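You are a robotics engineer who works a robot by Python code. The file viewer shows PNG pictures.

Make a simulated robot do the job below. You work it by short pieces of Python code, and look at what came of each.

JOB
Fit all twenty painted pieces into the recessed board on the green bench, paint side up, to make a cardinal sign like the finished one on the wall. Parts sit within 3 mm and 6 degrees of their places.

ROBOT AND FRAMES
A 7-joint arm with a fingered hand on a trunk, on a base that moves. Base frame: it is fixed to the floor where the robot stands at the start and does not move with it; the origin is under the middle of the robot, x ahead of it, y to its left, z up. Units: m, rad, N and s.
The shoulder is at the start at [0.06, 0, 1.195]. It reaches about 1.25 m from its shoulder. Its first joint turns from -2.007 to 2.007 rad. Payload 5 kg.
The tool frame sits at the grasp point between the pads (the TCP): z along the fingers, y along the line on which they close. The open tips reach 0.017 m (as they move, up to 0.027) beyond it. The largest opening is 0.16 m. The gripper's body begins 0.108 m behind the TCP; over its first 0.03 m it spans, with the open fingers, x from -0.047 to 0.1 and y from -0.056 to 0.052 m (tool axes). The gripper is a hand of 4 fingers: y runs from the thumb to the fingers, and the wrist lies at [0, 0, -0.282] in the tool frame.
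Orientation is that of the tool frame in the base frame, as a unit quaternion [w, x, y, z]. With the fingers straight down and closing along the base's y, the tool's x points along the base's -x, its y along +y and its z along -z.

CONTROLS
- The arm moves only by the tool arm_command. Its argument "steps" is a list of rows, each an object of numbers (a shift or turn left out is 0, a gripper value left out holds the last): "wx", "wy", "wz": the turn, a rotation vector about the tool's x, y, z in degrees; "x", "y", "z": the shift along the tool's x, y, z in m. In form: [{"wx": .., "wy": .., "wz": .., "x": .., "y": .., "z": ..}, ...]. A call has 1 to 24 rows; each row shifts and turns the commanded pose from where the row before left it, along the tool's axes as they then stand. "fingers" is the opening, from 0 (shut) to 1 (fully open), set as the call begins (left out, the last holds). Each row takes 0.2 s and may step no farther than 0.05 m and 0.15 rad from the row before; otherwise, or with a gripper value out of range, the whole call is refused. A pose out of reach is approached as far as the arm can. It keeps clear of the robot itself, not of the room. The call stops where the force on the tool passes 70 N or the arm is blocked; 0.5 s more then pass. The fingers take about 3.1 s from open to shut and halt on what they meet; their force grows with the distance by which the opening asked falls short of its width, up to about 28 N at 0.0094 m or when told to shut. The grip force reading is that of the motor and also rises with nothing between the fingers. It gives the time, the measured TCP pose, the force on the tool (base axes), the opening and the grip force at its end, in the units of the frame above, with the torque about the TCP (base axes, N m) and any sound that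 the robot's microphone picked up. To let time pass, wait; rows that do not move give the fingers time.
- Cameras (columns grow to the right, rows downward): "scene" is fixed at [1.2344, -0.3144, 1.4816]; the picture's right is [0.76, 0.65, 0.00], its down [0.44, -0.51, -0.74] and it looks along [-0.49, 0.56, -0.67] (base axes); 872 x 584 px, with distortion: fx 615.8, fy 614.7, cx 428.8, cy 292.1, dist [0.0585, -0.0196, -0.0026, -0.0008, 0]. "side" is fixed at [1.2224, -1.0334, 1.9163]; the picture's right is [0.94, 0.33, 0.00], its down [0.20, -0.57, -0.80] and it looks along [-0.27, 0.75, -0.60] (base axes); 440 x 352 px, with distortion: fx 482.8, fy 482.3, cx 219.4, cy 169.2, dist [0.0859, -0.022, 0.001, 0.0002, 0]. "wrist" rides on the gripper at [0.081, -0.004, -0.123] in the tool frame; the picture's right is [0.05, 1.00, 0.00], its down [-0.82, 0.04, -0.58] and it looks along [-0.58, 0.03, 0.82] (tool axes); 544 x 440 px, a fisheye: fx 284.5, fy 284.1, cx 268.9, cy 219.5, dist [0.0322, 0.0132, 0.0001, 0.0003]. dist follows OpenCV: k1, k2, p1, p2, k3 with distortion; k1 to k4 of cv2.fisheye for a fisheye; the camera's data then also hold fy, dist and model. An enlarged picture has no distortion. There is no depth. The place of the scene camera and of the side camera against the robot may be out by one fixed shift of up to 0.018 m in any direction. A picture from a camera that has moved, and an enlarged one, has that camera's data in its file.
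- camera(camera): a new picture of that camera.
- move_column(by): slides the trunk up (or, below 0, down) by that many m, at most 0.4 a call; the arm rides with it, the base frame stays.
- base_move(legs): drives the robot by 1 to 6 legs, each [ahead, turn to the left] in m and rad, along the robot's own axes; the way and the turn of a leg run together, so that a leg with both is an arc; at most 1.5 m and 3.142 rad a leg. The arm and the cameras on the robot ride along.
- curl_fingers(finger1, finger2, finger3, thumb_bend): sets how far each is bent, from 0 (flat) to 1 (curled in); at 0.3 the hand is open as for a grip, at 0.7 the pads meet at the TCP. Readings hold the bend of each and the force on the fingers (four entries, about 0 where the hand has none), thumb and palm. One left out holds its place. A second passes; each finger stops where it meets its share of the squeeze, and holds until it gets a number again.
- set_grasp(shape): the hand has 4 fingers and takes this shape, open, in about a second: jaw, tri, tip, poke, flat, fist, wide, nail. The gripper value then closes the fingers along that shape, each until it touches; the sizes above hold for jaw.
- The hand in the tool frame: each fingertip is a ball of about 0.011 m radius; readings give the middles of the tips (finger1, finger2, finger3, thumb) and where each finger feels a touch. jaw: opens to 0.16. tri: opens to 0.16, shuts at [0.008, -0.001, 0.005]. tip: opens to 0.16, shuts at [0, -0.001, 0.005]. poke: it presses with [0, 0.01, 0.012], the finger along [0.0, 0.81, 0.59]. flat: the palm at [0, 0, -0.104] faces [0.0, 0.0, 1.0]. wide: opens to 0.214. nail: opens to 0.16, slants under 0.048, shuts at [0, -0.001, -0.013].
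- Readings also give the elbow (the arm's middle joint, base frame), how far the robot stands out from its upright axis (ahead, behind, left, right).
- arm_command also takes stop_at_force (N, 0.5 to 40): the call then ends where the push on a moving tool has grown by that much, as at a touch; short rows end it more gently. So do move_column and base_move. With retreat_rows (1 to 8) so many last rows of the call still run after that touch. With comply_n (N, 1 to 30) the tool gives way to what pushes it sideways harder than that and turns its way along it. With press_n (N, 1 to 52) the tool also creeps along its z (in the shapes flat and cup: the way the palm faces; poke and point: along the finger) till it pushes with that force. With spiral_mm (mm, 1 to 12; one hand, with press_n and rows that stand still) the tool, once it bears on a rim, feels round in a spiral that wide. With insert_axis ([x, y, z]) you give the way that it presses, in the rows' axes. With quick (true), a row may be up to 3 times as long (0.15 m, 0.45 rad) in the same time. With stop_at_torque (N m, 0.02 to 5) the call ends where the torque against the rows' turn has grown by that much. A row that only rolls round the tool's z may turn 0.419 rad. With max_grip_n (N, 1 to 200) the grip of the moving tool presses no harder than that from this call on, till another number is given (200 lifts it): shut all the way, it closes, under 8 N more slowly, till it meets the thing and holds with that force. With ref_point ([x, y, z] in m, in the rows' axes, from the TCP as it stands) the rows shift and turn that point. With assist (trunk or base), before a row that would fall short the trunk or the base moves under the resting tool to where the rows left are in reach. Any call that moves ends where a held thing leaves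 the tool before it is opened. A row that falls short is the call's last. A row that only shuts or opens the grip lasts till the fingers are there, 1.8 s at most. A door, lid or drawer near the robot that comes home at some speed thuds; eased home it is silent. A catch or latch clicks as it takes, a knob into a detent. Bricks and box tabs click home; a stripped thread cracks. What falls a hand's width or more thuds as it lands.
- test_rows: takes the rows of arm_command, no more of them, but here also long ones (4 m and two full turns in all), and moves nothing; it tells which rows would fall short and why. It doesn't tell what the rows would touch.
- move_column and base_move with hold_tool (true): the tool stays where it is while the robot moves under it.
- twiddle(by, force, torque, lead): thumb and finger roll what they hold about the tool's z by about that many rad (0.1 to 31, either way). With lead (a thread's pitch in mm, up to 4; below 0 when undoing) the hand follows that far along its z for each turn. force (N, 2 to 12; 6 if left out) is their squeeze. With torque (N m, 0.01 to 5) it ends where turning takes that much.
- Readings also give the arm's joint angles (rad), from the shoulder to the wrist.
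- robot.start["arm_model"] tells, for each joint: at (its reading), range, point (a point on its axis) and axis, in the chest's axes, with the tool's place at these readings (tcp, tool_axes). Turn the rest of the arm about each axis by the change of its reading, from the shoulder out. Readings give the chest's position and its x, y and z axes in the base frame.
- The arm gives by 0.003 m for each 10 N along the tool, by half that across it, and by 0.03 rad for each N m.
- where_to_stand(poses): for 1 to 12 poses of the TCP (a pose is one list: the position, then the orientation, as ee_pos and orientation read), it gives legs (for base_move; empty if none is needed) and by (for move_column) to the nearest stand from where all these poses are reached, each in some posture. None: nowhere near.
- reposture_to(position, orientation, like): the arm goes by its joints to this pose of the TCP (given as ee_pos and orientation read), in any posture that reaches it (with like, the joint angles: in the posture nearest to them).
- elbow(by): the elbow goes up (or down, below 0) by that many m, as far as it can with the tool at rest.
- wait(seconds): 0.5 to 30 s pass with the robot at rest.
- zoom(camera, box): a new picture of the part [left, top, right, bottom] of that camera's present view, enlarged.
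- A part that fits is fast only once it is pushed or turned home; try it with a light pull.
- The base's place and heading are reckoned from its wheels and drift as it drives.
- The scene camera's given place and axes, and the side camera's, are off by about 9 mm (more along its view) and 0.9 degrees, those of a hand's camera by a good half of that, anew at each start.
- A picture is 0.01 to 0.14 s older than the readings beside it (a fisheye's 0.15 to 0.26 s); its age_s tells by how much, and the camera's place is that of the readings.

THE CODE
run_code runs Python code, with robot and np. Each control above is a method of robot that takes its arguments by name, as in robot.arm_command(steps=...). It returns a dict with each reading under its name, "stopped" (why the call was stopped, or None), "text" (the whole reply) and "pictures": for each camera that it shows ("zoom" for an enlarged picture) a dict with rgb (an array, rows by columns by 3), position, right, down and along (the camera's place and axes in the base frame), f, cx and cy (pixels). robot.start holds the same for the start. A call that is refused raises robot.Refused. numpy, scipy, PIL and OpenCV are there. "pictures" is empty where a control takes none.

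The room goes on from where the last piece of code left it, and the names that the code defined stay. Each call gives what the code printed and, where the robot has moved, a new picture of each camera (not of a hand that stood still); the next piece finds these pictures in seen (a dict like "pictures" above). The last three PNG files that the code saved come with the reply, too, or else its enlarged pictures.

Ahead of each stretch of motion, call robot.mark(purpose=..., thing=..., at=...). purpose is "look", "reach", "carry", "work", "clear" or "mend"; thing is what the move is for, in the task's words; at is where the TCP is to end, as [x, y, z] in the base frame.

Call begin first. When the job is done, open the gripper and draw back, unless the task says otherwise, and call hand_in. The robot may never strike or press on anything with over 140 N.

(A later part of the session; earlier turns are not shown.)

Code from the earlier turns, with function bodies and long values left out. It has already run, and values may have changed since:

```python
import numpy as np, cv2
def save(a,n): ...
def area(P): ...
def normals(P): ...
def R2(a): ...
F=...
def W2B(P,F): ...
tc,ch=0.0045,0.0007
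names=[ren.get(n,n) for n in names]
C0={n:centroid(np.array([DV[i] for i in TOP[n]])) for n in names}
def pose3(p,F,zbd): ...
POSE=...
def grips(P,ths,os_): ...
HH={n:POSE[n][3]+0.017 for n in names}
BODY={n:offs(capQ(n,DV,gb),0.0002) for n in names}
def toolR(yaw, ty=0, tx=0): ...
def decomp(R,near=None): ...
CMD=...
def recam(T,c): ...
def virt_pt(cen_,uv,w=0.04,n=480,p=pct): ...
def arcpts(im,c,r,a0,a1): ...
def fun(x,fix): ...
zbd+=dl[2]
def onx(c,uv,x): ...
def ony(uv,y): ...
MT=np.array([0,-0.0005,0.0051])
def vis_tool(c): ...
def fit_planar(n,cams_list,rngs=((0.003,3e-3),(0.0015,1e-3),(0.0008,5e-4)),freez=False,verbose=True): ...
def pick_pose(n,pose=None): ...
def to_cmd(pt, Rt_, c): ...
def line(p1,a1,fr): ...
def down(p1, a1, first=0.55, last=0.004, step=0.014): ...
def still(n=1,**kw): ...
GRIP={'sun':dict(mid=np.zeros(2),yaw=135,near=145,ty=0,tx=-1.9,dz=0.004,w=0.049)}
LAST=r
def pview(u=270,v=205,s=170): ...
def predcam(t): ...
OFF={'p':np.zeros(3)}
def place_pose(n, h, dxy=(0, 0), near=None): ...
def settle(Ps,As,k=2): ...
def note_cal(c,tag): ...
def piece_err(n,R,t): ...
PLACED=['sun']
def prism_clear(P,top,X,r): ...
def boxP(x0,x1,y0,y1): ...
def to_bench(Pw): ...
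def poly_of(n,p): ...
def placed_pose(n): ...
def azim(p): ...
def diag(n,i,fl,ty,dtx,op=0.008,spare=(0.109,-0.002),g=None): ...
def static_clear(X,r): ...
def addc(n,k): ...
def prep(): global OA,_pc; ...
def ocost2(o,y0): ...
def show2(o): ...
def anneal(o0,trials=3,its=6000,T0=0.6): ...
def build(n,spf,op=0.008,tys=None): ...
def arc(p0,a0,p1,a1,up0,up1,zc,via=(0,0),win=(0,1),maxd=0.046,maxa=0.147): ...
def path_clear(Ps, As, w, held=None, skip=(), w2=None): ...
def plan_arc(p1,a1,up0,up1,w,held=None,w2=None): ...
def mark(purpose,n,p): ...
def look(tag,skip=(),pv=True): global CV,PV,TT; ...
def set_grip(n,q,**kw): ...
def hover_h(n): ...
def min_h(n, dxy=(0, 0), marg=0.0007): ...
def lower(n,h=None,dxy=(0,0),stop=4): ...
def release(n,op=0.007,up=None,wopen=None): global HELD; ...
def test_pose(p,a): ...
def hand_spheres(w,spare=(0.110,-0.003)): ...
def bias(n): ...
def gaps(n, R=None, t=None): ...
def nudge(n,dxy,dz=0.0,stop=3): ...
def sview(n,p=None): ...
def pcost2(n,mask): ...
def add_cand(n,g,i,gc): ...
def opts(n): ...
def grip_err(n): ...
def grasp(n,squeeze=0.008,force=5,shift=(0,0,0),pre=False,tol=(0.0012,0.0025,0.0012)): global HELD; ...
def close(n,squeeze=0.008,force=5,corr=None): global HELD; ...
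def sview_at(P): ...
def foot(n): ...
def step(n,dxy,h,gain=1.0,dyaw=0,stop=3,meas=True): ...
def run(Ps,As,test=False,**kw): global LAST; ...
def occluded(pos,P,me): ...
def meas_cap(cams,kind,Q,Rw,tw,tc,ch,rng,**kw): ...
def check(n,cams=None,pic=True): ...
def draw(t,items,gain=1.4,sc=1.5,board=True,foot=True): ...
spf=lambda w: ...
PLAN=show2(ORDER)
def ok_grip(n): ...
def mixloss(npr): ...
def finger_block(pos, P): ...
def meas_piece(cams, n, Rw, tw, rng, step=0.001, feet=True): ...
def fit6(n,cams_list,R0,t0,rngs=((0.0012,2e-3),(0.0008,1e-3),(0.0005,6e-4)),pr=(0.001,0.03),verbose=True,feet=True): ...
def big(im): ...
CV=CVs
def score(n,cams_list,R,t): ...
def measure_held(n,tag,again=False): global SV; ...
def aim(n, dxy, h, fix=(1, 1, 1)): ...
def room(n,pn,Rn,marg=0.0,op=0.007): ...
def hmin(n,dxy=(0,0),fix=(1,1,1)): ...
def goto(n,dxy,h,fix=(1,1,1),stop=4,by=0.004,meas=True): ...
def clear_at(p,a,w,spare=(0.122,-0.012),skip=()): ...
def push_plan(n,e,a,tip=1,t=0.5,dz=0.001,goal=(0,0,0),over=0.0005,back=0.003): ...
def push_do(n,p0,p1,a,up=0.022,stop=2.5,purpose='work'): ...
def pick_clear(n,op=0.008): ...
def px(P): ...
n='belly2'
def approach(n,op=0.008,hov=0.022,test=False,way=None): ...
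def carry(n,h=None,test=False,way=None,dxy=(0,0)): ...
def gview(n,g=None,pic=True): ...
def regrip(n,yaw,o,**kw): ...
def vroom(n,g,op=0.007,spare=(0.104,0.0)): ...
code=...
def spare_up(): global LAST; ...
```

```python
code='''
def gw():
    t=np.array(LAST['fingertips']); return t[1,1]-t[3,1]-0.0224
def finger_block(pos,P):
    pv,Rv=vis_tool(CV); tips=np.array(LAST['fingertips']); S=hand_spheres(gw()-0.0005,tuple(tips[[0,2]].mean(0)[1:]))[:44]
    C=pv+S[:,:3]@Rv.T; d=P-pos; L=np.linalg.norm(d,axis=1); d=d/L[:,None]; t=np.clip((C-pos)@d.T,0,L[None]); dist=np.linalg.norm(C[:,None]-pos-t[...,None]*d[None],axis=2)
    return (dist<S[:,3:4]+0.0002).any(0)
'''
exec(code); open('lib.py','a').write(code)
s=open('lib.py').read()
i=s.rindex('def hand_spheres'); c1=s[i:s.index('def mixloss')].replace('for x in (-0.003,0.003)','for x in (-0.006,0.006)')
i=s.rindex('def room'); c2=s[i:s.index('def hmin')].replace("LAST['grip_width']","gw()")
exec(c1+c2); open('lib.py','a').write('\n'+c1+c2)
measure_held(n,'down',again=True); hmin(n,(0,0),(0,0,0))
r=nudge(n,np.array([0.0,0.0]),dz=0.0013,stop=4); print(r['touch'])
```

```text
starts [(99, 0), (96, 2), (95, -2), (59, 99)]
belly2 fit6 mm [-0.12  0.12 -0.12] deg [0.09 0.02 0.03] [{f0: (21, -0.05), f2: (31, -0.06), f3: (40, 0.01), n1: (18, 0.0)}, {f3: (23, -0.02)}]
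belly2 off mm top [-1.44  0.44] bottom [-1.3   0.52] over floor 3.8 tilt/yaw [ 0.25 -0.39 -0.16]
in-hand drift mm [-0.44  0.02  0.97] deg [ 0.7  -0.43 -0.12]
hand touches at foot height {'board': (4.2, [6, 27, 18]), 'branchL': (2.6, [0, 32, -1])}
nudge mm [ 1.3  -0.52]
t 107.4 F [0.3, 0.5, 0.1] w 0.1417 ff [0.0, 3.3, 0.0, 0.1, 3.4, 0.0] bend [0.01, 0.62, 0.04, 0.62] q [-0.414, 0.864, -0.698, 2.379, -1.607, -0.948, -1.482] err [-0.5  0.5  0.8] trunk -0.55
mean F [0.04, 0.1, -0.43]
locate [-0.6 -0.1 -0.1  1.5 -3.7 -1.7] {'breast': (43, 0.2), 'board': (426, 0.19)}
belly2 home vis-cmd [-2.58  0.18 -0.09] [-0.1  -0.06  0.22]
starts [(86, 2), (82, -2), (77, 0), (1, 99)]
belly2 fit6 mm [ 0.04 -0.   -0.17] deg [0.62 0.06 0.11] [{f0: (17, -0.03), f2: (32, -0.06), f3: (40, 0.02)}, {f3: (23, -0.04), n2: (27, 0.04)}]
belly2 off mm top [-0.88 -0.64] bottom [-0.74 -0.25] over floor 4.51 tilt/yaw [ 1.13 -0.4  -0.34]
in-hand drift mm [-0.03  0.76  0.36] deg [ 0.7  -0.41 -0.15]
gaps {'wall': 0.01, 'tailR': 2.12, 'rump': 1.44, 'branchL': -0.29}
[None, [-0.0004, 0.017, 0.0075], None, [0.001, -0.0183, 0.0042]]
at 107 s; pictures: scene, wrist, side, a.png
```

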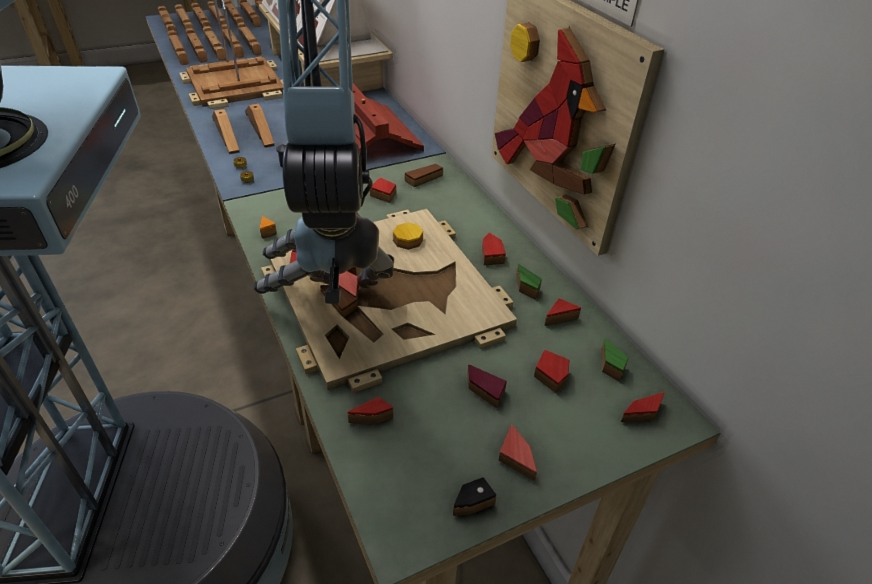

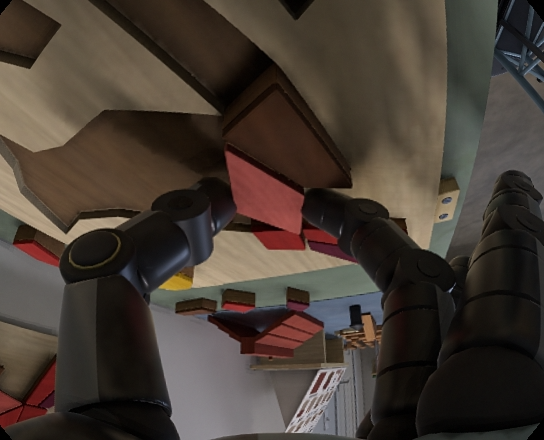

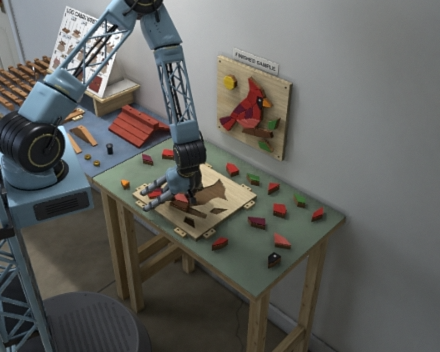

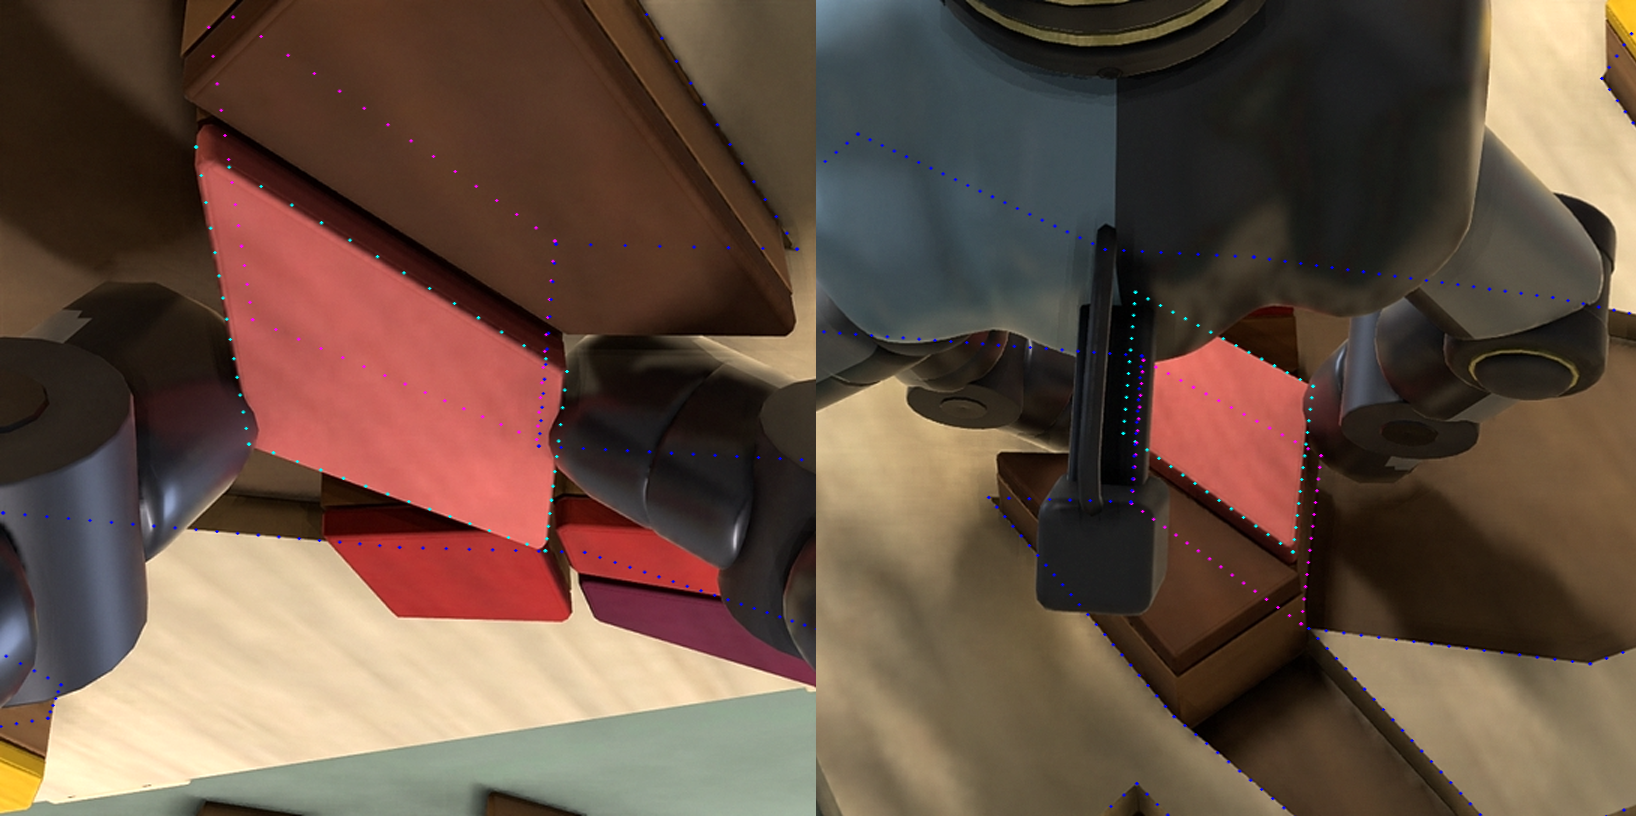

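```python
release(n); check('branchL',pic=False); check('rump',pic=False)
n='beak'; set_grip(n,PLAN[n]); pick_clear(n); gview(n); vroom(n,GRIP[n])
```

```text
t 109.5 F [-0.4, 0.5, -0.5] w 0.0428 ff [0.0, 0.0, 0.0, 0.1, 0.0, 0.0] bend [0.03, 0.6, 0.02, 0.59] q [-0.433, 0.808, -0.728, 2.391, -1.667, -0.942, -1.433] err [-2.2 -1.2  0.9] trunk -0.55
locate [-0.8 -0.8 -2.6  2.2 -4.1 -2.5] {'breast': (43, 0.17), 'back': (48, 0.2), 'wingP2': (34, 0.65), 'board': (457, 0.18)}
belly2 up vis-cmd [-2.84 -0.25 -2.8 ] [-0.15 -0.05  0.26]
belly2 fit6 mm [-1.72  1.09  0.05] deg [-0.17  0.01 -1.28] [{f0: (36, -0.04), f2: (41, -0.18), f3: (40, 0.01)}, {f0: (16, 0.04), f3: (40, -0.03), n2: (39, -0.06)}]
belly2 off mm top [-2.02  0.29] bottom [-2.    0.24] over floor 0.05 tilt/yaw [-0.16 -0.06 -1.28]
belly2 seated at [-2.08  0.34] -1.2
branchL fit6 mm [ 0.68 -0.86  1.16] deg [ 1.81 -0.52  0.55] [{f2: (43, 0.07), f3: (20, -0.08), n0: (29, 0.02), n1: (17, 0.04), b1: (25, -0.06)}, {f2: (39, 0.01), n0: (41, 0.12), n1: (25, 0.05), b1: (8, 0.22)}]
branchL off mm top [ 0.97 -0.51] bottom [0.88 0.14] over floor 1.17 tilt/yaw [1.86 0.26 0.55]
branchL seated at [ 0.07 -0.13] 0.67
rump fit6 mm [0.98 0.85 0.2 ] deg [-0.32 -0.21 -1.05] [{f2: (23, -0.02), f3: (23, 0.0), n0: (24, -0.17), n1: (15, -0.04), b0: (4, -0.19)}, {f2: (23, -0.07), f3: (6, -0.05), n0: (8, -0.25), n1: (11, 0.05)}]
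rump off mm top [0.54 1.18] bottom [0.65 1.11] over floor 0.2 tilt/yaw [-0.21 -0.32 -1.05]
rump seated at [-0.61  1.68] -0.87
beak angles [272.7   0.   -3.3]
clearance mm {}
  wall 310.1 [ 0.     0.    -0.282  0.068]
clearance mm {}
  wall 310.1 [ 0.     0.    -0.282  0.068]
do -3.0 {'fa': 24.3, 'm1': 17.1, 'm2': 14.8, 'com': 2.7, 'w': 16.2, 'j1': 1.0, 'j2': 0.0}
do -1.5 {'fa': 24.2, 'm1': 15.5, 'm2': 13.2, 'com': 1.2, 'w': 17.4, 'j1': 1.0, 'j2': 0.0}
do 0 {'fa': 24.2, 'm1': 13.9, 'm2': 11.5, 'com': 0.3, 'w': 18.7, 'j1': 1.0, 'j2': 0.0}
do 1.5 {'fa': 24.2, 'm1': 12.2, 'm2': 9.9, 'com': 1.8, 'w': 20.0, 'j1': 1.0, 'j2': 0.0}
do 3.0 {'fa': 24.1, 'm1': 10.6, 'm2': 8.3, 'com': 3.3, 'w': 21.3, 'j1': 1.0, 'j2': 0.0}
tool x (shift +x) points along [-0.99  0.14]  do+ along [-0.99  0.14]
{'board': (-0.8, [-6, -29, 17])}
at 109 s; pictures: scene, wrist, side, a.png, g.png
```

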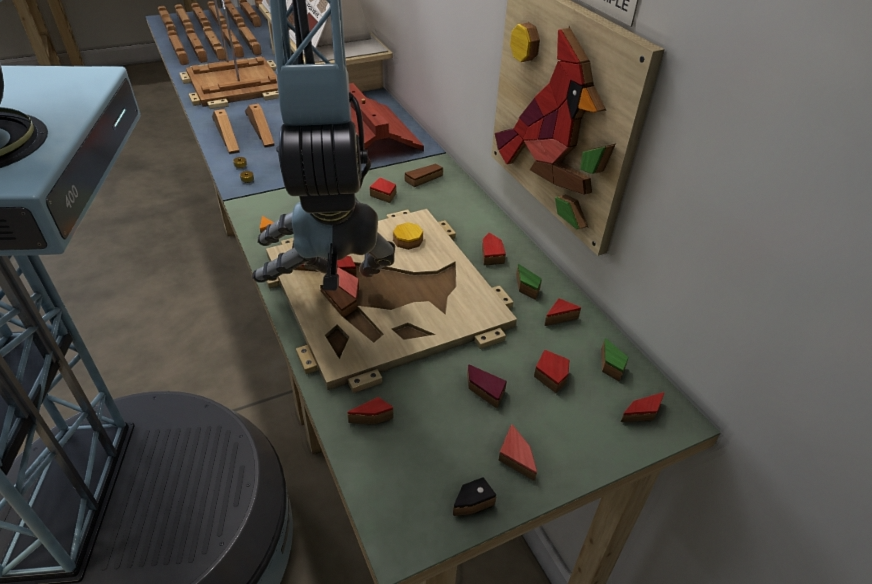

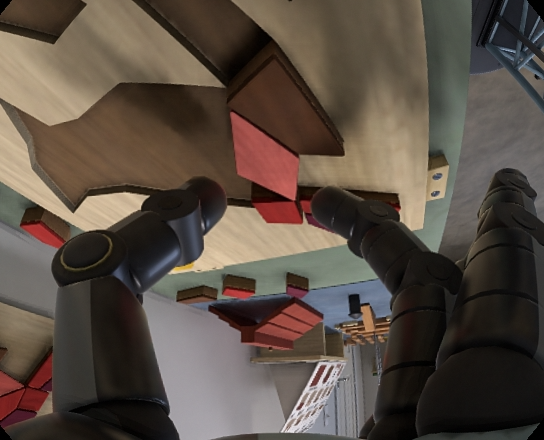

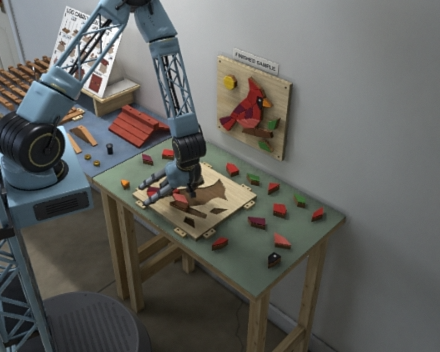

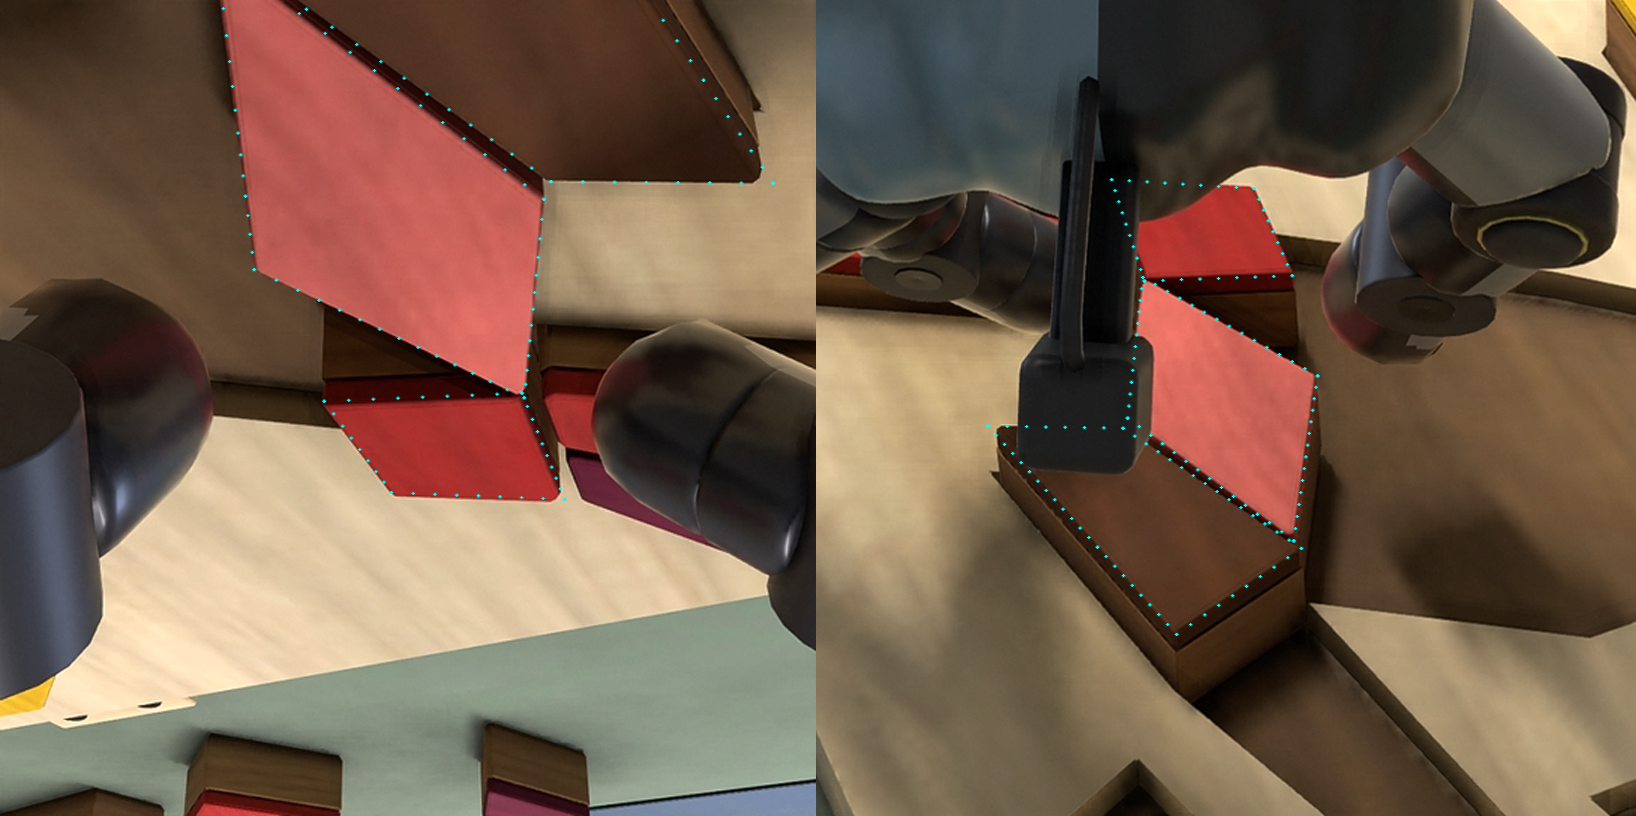

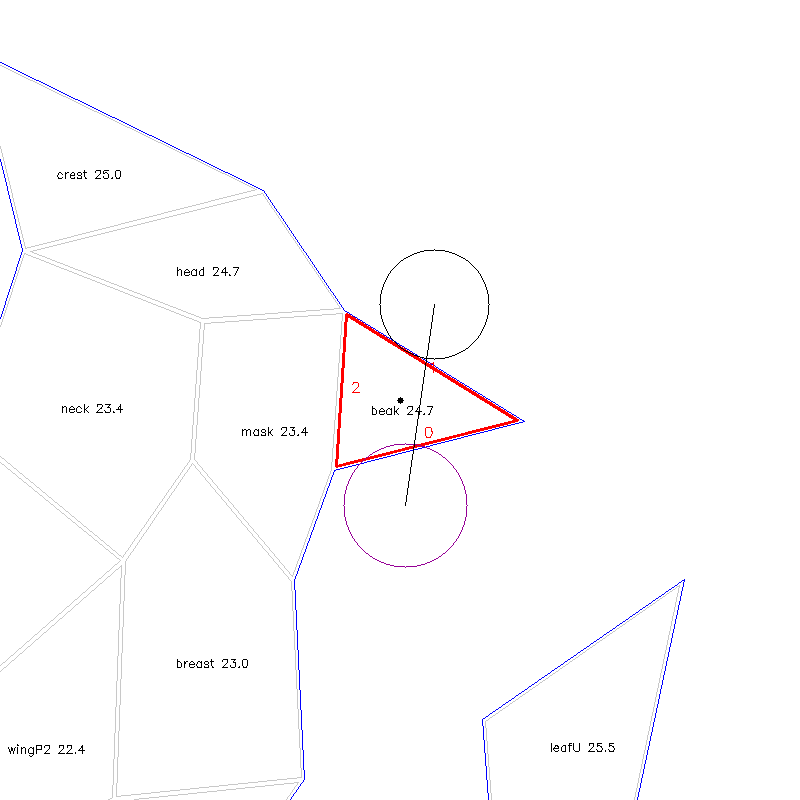

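```python
POSE['rump'][:3]=np.r_[C0['rump']+[0.0005,0.0011],np.radians(-1.05)]
OFF['p']=np.array([-0.002,-0.0005,-0.0015])
if approach(n,test=True): approach(n)
```

```text
path rows 10 clear low 14.8 wall 260.1 ((0, 0), 0)
10 every row is in reach

path rows 10 clear low 14.8 wall 260.1 ((0, 0), 0)
t 111.9 F [-0.5, -0.1, 0.3] w 0.0254 ff [0.0, 0.0, 0.0, 0.0, 0.0, 0.0] bend [0.01, 0.63, 0.02, 0.64] q [-1.002, 0.611, -0.4, 2.546, -1.88, -0.25, -1.0] err [-1.1 -0.4  0.7] trunk -0.55
locate [-0.3  0.5  0.   4.8 -2.1 -1.2] {'wingP2': (35, 0.08), 'board': (56, 0.14)}
beak hover vis-cmd [-2.08  0.7  -1.56] [-0.07 -0.01  0.3 ]
beak moved mm [ 0.31 -0.03 -0.01] deg 0.1 edges [[21, 23, 16]] res 0.21
at 112 s; pictures: scene, wrist, side, a.png
```

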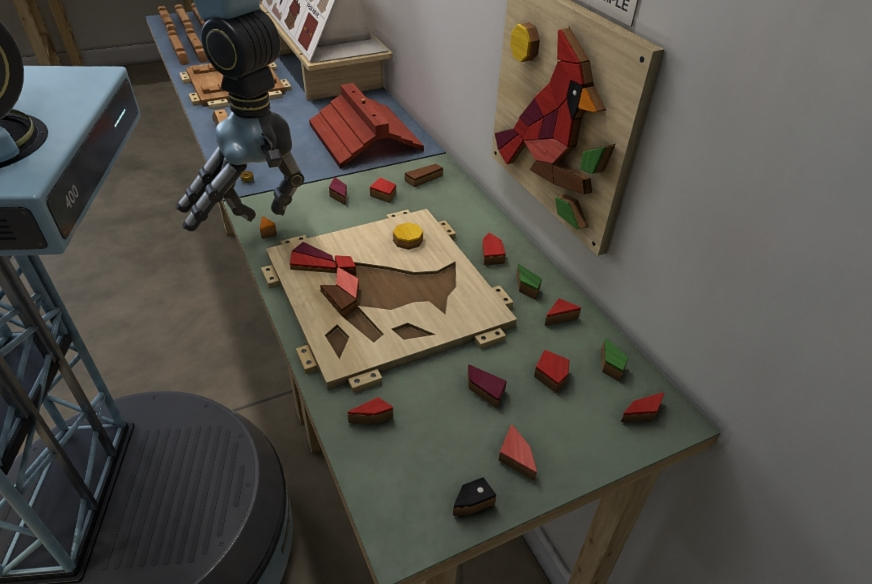

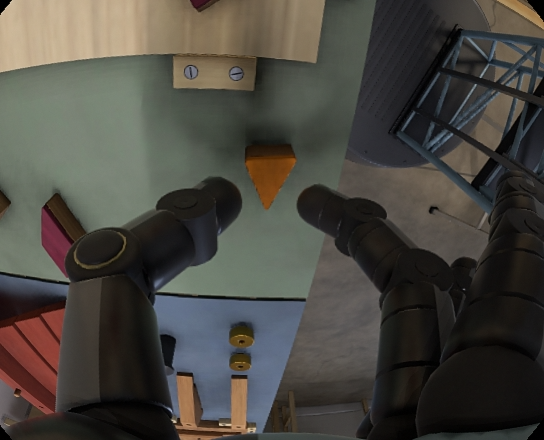

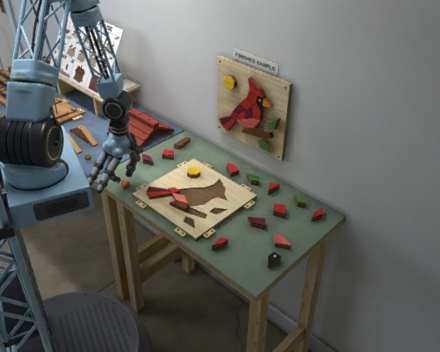

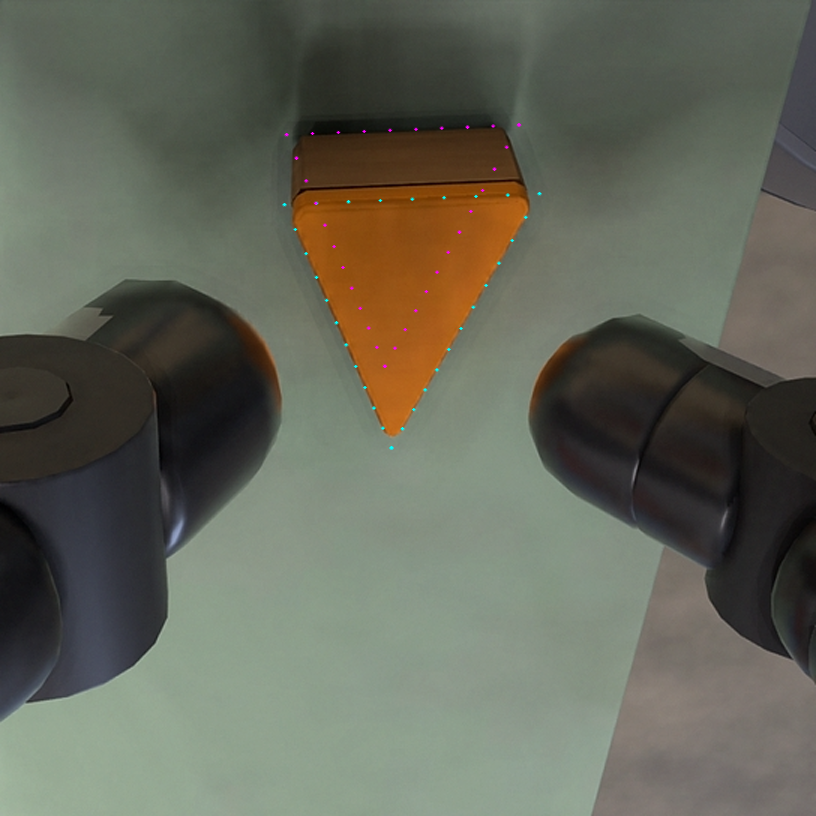

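```python
grasp(n,shift=(0.0005,0,0)); print(ok_grip(n))
```

```text
step mm [  0.8  -1.5 -22. ]
t 113.4 F [0.5, -0.1, -0.1] w 0.0254 ff [0.0, 0.0, 0.0, 0.0, 0.1, 0.0] bend [0.01, 0.63, 0.02, 0.64] q [-0.904, 0.658, -0.298, 2.534, -1.74, -0.201, -1.147] err [-0.   0.9  0.8] trunk -0.55
t 114.7 F [-0.3, -0.2, 0.2] w 0.011 ff [0.0, 0.1, 0.0, 0.0, 0.0, 0.0] bend [0.08, 0.7, 0.1, 0.68] q [-0.902, 0.658, -0.297, 2.534, -1.737, -0.201, -1.152] err [-0.   0.9  0.6] trunk -0.55
bend [0.08, 0.7, 0.1, 0.68] [[0.0304, 0.118, -0.0101], [-0.0003, 0.012, 0.005], [-0.0305, 0.1149, -0.0075], [-0.0004, -0.0148, 0.0029]] None
locate [-0.5 -0.3 -0.8  6.1 -0.5 -3.2] {'wingP2': (48, 0.09), 'board': (54, 0.17)}
beak grip vis-cmd [-2.52  1.31 -2.25] [-0.17  0.1   0.34]
beak moved mm [-5.36  7.66  0.  ] deg 0.7 edges [[0, 10, 1]] res 0.23
beak fit6 mm [-0.4   0.34  0.02] deg [ 0.    0.   -0.85] [{f1: (3, 0.0)}]
balls in piece frame mm [[1.7, 19.8, -1.5], [-1.9, -6.9, -0.9]]
grip error mm (x side, y along pinch, z down) [4.76 7.52 0.7 ] deg [-0.8   0.11  0.04]
False
at 115 s; pictures: scene, wrist, side, a.png
```

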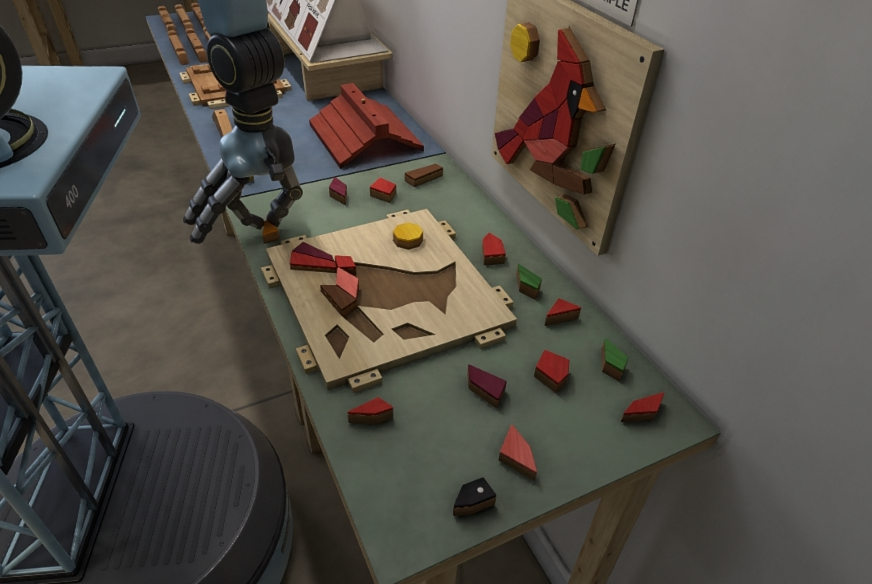

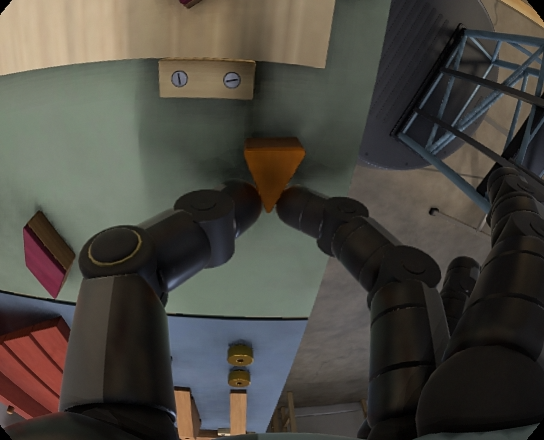

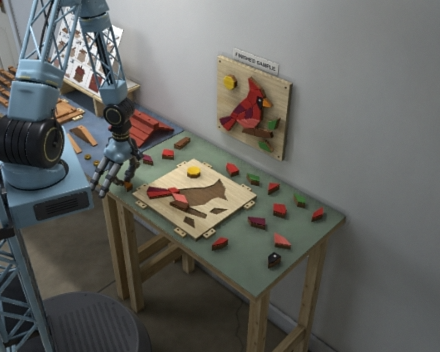

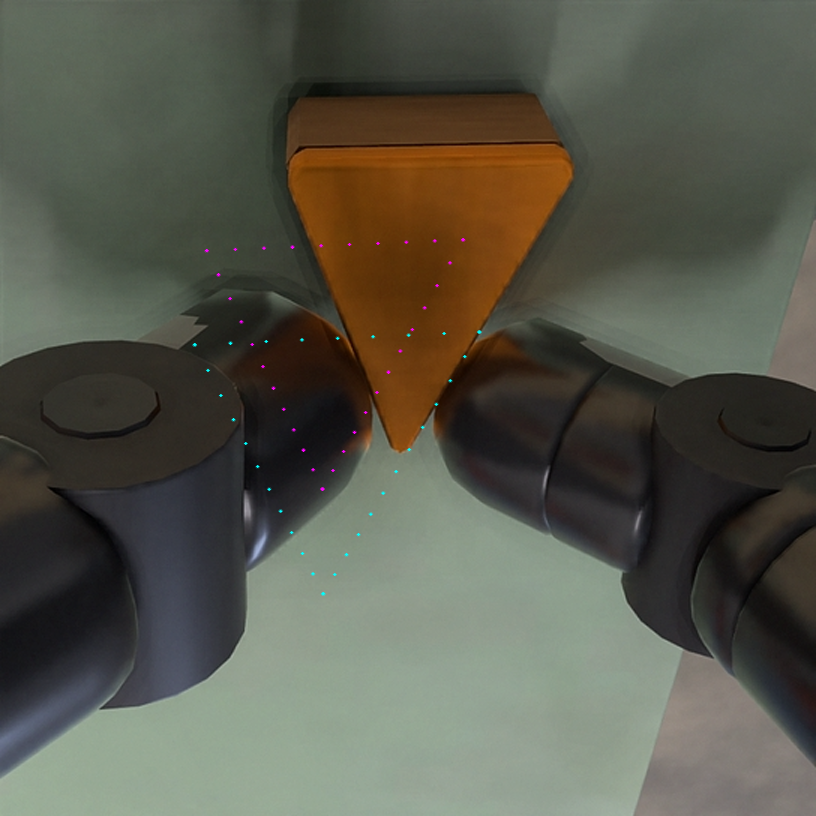

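```python
HELD=[]
p_old=np.array(POSE[n]); 
pv,Rv=vis_tool(CV)
best=None
for d in (0.010,0.013,0.016):
    th=np.radians(272.7-82)
    g=GRIP[n]; M=W2B(pv+Rv@MT,F); thp=np.radians(CMD['a'][0]-g['yaw'])
    POSE[n]=np.r_[M-R2(thp)@g['mid']+d*(R2(-F[2])@Rv[:2,0]),thp,p_old[3]]
    p=fit_planar(n,[recam([PV]+TT,CV)],rngs=((0.004,4e-3),(0.003,3e-3),(0.0015,1e-3),(0.0008,5e-4))); print(p)
POSE[n]=p; grip_err(n)
save(draw(recam([PV],CV)[0],[(n,*pose3(POSE[n],F,zbd))],sc=1.5),'a.png')
for m in names:
    g=GRIP.get(m) or PLAN[m]; th=np.radians(g['yaw']); o=g['mid']@np.array([-np.sin(th),np.cos(th)]); q=grips(BODY[m],[th],[o]); N=normals(BODY[m]); u=np.array([np.cos(th),np.sin(th)])
    a1=np.degrees(np.arctan2(np.cross(u,N[q['j1'][0]]),u@N[q['j1'][0]])); a2=np.degrees(np.arctan2(np.cross(-u,N[q['j2'][0]]),-u@N[q['j2'][0]]))
    print(m,m in PLACED,'yaw',round(g['yaw']),'face angles',round(a1,1),round(a2,1),{k:round(float(q[k][0])*(1 if k in('fa','j1','j2') else 1000),1) for k in ('fa','m1','m2','com','w')},'dz',round(g['dz']*1000,1),'area',round(abs(area(BODY[m]))*1e6))
print(ch,tc)
```

```text
beak moved mm [ 4.38 -0.76 -0.01] deg -1.29 edges [[21, 22, 16]] res 0.34
[-0.21185359 -0.13392838  3.30881282  0.00766379]
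beak moved mm [ 1.38 -0.91 -0.01] deg -1.29 edges [[21, 22, 16]] res 0.33
[-0.21185374 -0.13392854  3.30876756  0.00766381]
beak moved mm [-1.62 -1.05 -0.01] deg -1.29 edges [[21, 22, 16]] res 0.34
[-0.21185337 -0.13392834  3.30881082  0.00766389]
grip error mm (x side, y along pinch, z down) [-14.36  -0.6    0.69] deg [1.11 0.11 0.04]
branchR False yaw 284 face angles 4.4 -3.4 {'fa': 4.9, 'm1': 32.8, 'm2': 36.9, 'com': 0.3, 'w': 26.3} dz 2.0 area 1938
belly2 True yaw 242 face angles 6.6 3.8 {'fa': 9.8, 'm1': 11.6, 'm2': 6.3, 'com': 4.0, 'w': 35.5} dz 1.6 area 1561
branchL True yaw 288 face angles -7.7 4.0 {'fa': 9.4, 'm1': 31.6, 'm2': 19.3, 'com': 2.8, 'w': 24.8} dz 1.8 area 1490
breast False yaw 94 face angles -54.1 1.9 {'fa': 2.3, 'm1': 0.0, 'm2': 17.8, 'com': 0.2, 'w': 64.8} dz 2.0 area 1863
leafD False yaw 40 face angles 12.1 -9.7 {'fa': 12.8, 'm1': 8.5, 'm2': 4.6, 'com': 3.9, 'w': 34.0} dz 3.5 area 1195
crest False yaw 84 face angles -19.8 20.1 {'fa': 20.3, 'm1': 25.9, 'm2': 11.5, 'com': 0.3, 'w': 23.4} dz 2.0 area 951
leafU False yaw 114 face angles 11.0 -8.1 {'fa': 12.0, 'm1': 14.1, 'm2': 5.5, 'com': 2.1, 'w': 31.1} dz 2.0 area 1147
wingR False yaw 124 face angles 7.6 -6.2 {'fa': 8.3, 'm1': 13.5, 'm2': 10.0, 'com': 0.7, 'w': 22.6} dz 2.0 area 1067
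neck False yaw 348 face angles 7.8 -6.4 {'fa': 8.2, 'm1': 8.4, 'm2': 12.2, 'com': 0.6, 'w': 42.3} dz 2.0 area 1793
sun True yaw 135 face angles -0.1 0.1 {'fa': 0.4, 'm1': 10.1, 'm2': 10.1, 'com': 0.0, 'w': 48.9} dz 4.0 area 1983
wingP1 False yaw 318 face angles -6.4 6.2 {'fa': 6.5, 'm1': 20.4, 'm2': 21.8, 'com': 0.2, 'w': 29.0} dz 2.0 area 1579
belly1 False yaw 312 face angles 13.7 -13.1 {'fa': 13.9, 'm1': 11.7, 'm2': 9.2, 'com': 0.5, 'w': 32.8} dz 2.0 area 1490
mask False yaw 356 face angles 0.2 -0.2 {'fa': 0.4, 'm1': 9.6, 'm2': 9.5, 'com': 1.0, 'w': 27.5} dz 2.0 area 1105
tailR True yaw 67 face angles 17.3 2.6 {'fa': 20.2, 'm1': 4.9, 'm2': 4.4, 'com': 5.3, 'w': 73.4} dz 1.6 area 1767
head False yaw 50 face angles -16.0 18.6 {'fa': 19.6, 'm1': 4.2, 'm2': 3.6, 'com': 3.7, 'w': 25.9} dz 2.0 area 847
back False yaw 236 face angles 4.6 -5.2 {'fa': 5.3, 'm1': 13.9, 'm2': 15.5, 'com': 0.1, 'w': 43.5} dz 2.0 area 1650
wingP2 False yaw 124 face angles 7.2 -5.1 {'fa': 7.9, 'm1': 7.0, 'm2': 6.9, 'com': 0.8, 'w': 32.5} dz 2.0 area 1317
rump True yaw 340 face angles 0.6 -8.4 {'fa': 11.3, 'm1': 11.1, 'm2': 11.5, 'com': 0.1, 'w': 29.5} dz 1.6 area 849
tailP True yaw 128 face angles -6.7 8.5 {'fa': 9.3, 'm1': 29.5, 'm2': 31.0, 'com': 0.5, 'w': 22.4} dz 2.2 area 1498
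beak False yaw 82 face angles -23.6 22.5 {'fa': 24.2, 'm1': 13.9, 'm2': 11.5, 'com': 0.3, 'w': 18.7} dz 1.6 area 542
0.0007 0.0045
at 115 s; pictures: a.png
```

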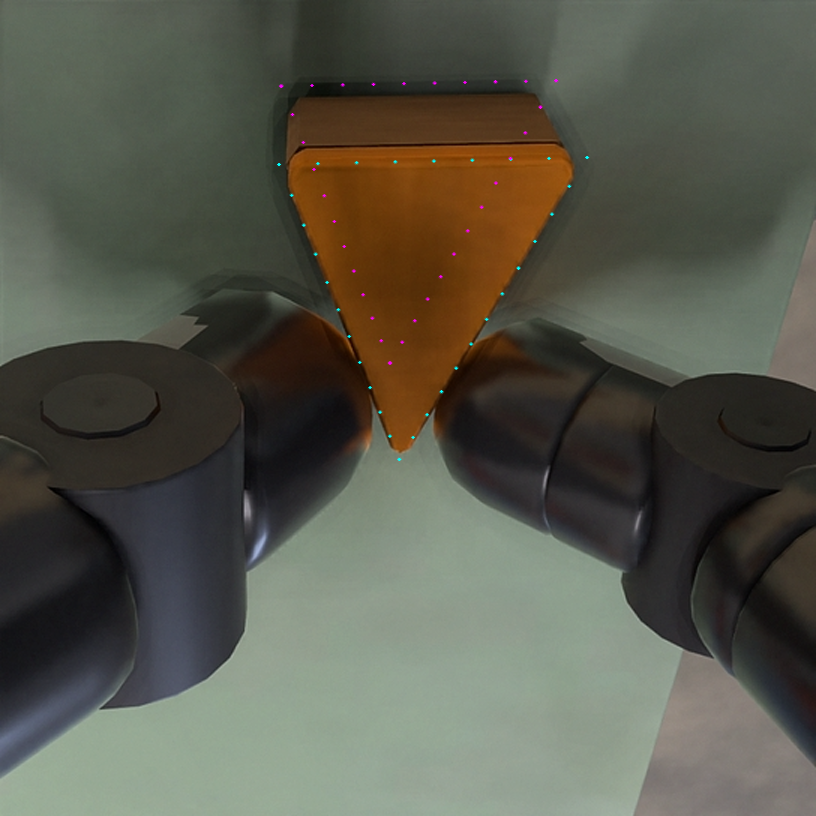

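```python
print((BODY[n]*1000).round(1),np.degrees(np.arctan2(*normals(BODY[n]).T[::-1])).round(1))
mark('mend',n,CMD['p']); still(1,fingers=0.036/0.16); print(LAST['fingertips'])
look('beak open',skip=(n,)); POSE[n]=fit_planar(n,[recam([PV]+TT,CV)]); Rp,tp=fit6(n,[recam([PV]+TT,CV)],*pose3(POSE[n],F,zbd),pr=(0.002,0.03))
save(draw(recam([PV],CV)[0],[(n,*pose3(POSE[n],F,zbd))],sc=1.5),'a.png')
```

```text
[[-12.8 -13.3]
 [ 23.4  -3.9]
 [-10.8  17.2]] [-75.5  58.4 176.2]
t 115.8 F [-0.1, 0.3, -0.2] w 0.0361 ff [0.0, 0.0, 0.1, 0.0, 0.0, 0.0] bend [0.02, 0.61, 0.01, 0.61] q [-0.902, 0.658, -0.297, 2.534, -1.737, -0.201, -1.152] err [-0.   0.9  0.5] trunk -0.55
[[0.0295, 0.122, -0.0132], [0.0001, 0.0287, 0.0059], [-0.0302, 0.1249, -0.0146], [-0.0004, -0.0302, 0.0038]]
locate [-0.1 -1.  -0.1  6.2 -0.5 -3.3] {'wingP2': (41, 0.09), 'board': (54, 0.14)}
beak open vis-cmd [-2.53  1.28 -2.32] [-0.18  0.11  0.34]
beak moved mm [ 3.21  0.06 -0.88] deg 0.31 edges [[21, 23, 16]] res 0.06
beak fit6 mm [0.07 0.01 0.14] deg [ 0.37  0.57 -0.24] [{f0: (31, 0.0), f1: (34, -0.0), n2: (24, 0.0), b2: (24, -0.01)}]
at 116 s; pictures: scene, wrist, side, a.png
```

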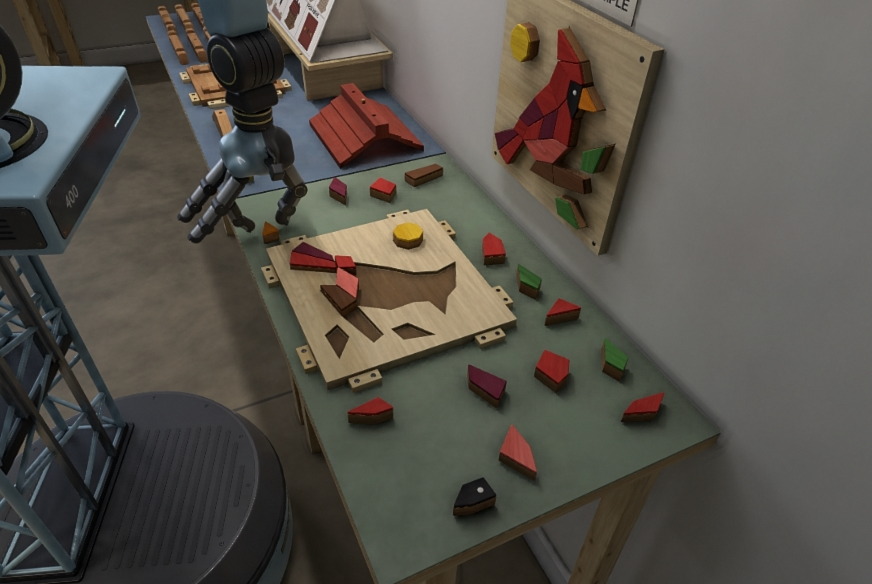

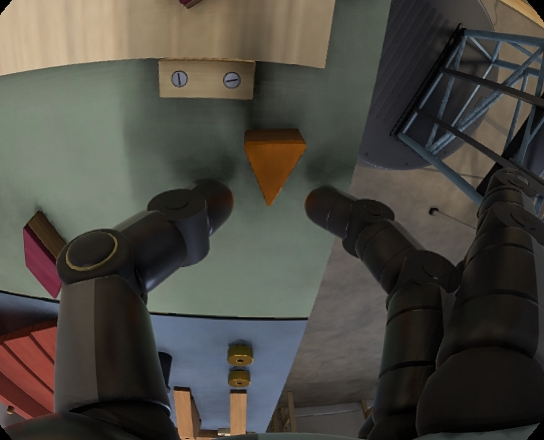

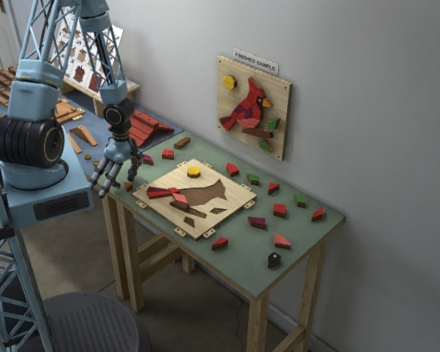

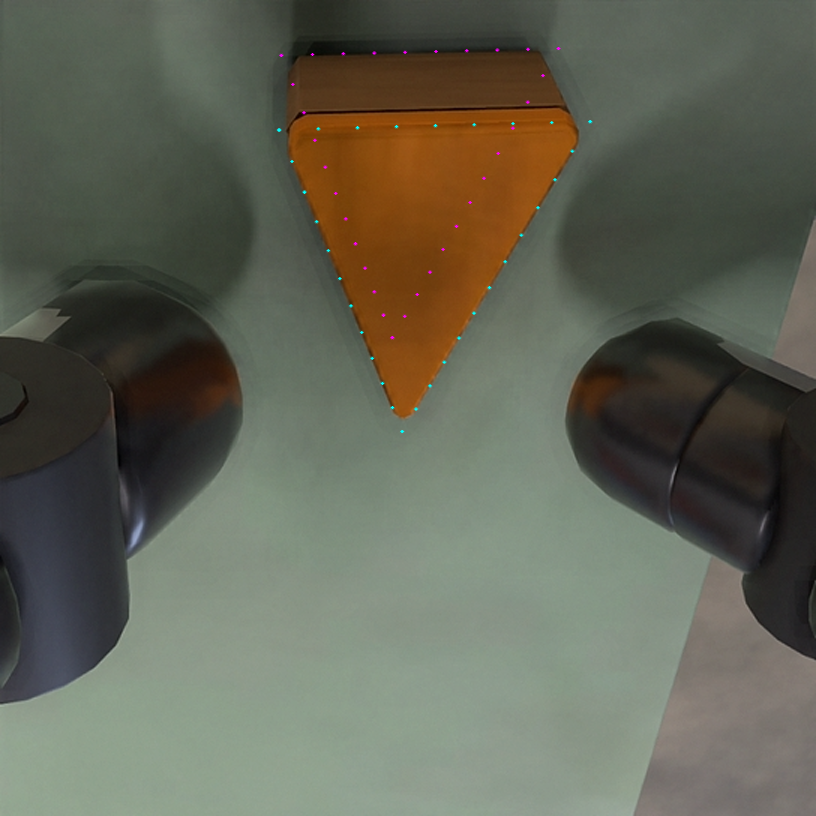

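```python
code='''
def vgrip(n,vi,ej,thumb=True,r=0.0013,**kw):
    # one fingertip on the rounded corner vi, the other square on edge ej
    B=BODY[n]; N=normals(B); V=B[vi]; e1=B[(vi+1)%len(B)]-V; e2=B[vi-1]-V; e1=e1/np.linalg.norm(e1); e2=e2/np.linalg.norm(e2); b=(e1+e2)/np.linalg.norm(e1+e2)
    c=V+b*r/np.sqrt(1-(b@e1)**2); u=N[ej]; d=(B[ej]-c)@u; P1=c-r*u; P2=c+d*u; y=u if thumb else -u
    g=dict(GRIP.get(n) or PLAN[n]); yaw=np.degrees(np.arctan2(y[1],y[0])); yaw=g['yaw']+(yaw-g['yaw']+180)%360-180
    g.update(mid=(P1+P2)/2,w=d+r,yplace=g['yplace']+yaw-g['yaw'],near=g.get('near',g['ypick'])+yaw-g['yaw'],yaw=yaw); g.update(kw)
    print('yaw',round(yaw,1),'w',round(g['w']*1000,1),'com',round((P1[0]*u[1]-P1[1]*u[0])*1000,1),'edge margins',round(np.linalg.norm(P2-B[ej])*1000,1),round(np.linalg.norm(P2-B[(ej+1)%len(B)])*1000,1),'corner cone',round(np.degrees(np.arccos(-u@N[vi])),1),round(np.degrees(np.arccos(-u@N[vi-1])),1)); return g
'''
exec(code); open('lib.py','a').write(code)
POSE[n][3]=HH[n]-0.017; POSE[n]=fit_planar(n,[recam([PV]+TT,CV)],rngs=((0.0012,1e-3),))
GRIP[n]=vgrip(n,0,1,True,dz=0.0023); vroom(n,GRIP[n])
pt,at=pick_pose(n); p1,a1=to_cmd(pt,toolR(*at),CV); print(at,(p1-CMD['p'])*1000,a1-CMD['a'])
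pv,Rv=vis_tool(CV)
for f in (0,0.25,0.5,0.75,1): clear_at(pv+f*(pt-pv),decomp(Rv,at[0])*(1-f)+f*at,0.036)
Ps,As=line(p1,a1,[0.2,0.48,0.76,0.93,1]); run(Ps,As,test=True)
```

```text
beak moved mm [ 0.01  0.   -0.87] deg -0.02 edges [[21, 23, 16]] res 0.05
yaw 58.4 w 26.1 com -3.7 edge margins 25.7 14.6 corner cone 46.1 62.1
{'board': (0.0, [-6, -33, 17])}
[248.25925794   0.          -3.25819222] [24.98065088 -8.84198109 -0.79389534] [-24.42584226  -0.1152727   -0.04153571]
clearance mm {}
clearance mm {}
clearance mm {}
clearance mm {'beak': (4.0, [0, -31, 4])}
clearance mm {'board': (3.1, [0, -31, 4]), 'beak': (4.1, [0, -31, 4])}
5 every row is in reach
at 116 s; pictures: scene, wrist, side
```

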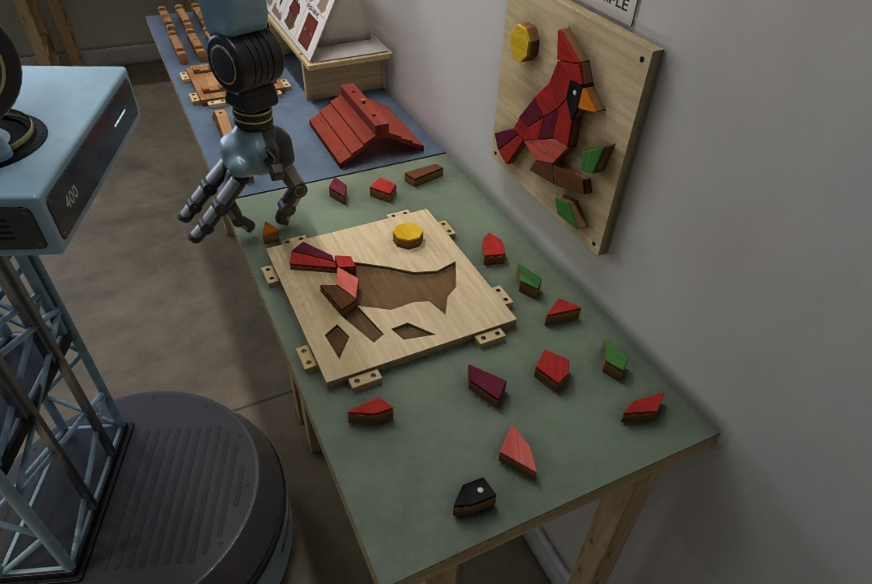

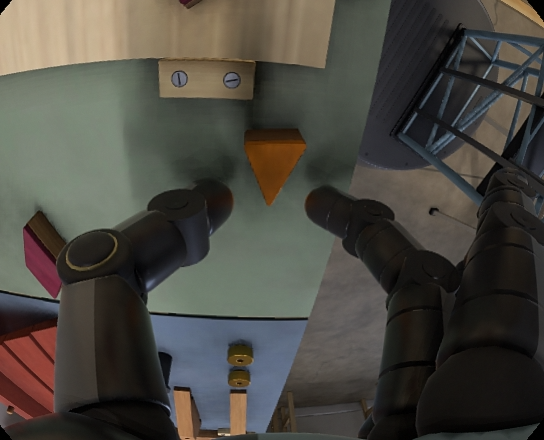

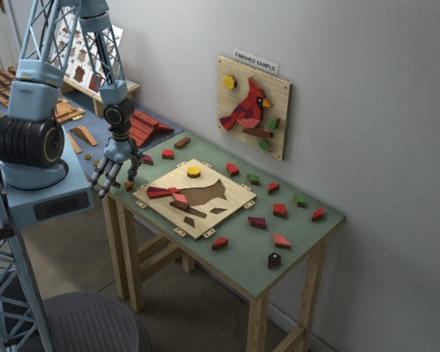

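```python
mark('mend',n,p1); run(*settle(Ps,As),stop_at_force=5)
look(n+' around',skip=(n,)); POSE[n]=fit_planar(n,[recam([PV]+TT,CV)]); e=grip_err(n)
save(draw(recam([PV],CV)[0],[(n,*pose3(POSE[n],F,zbd))],sc=1.5),'a.png'); print(LAST['fingertips'])
```

```text
t 117.7 F [0.4, -0.1, 0.1] w 0.0361 ff [0.0, 0.1, 0.0, 0.0, 0.0, 0.0] bend [0.03, 0.61, 0.01, 0.61] q [-0.848, 0.667, -0.332, 2.545, -1.639, -0.234, -0.906] err [-0.8  0.4 -0.1] trunk -0.55
locate [ 0.4  0.2  1.2  0.2 -0.3 -5.6] {'board': (59, 0.1)}
beak around vis-cmd [-1.78  1.81 -1.12] [-0.32 -0.    0.02]
beak moved mm [-0.05  0.37  0.77] deg -0.08 edges [[21, 23, 16]] res 0.08
grip error mm (x side, y along pinch, z down) [ 0.33 -0.55 -0.44] deg [-0.06 -0.11 -0.32]
[[0.0292, 0.1225, -0.0113], [0.0001, 0.0287, 0.0059], [-0.0302, 0.1249, -0.0146], [-0.0004, -0.0302, 0.0038]]
at 118 s; pictures: scene, wrist, side, a.png
```

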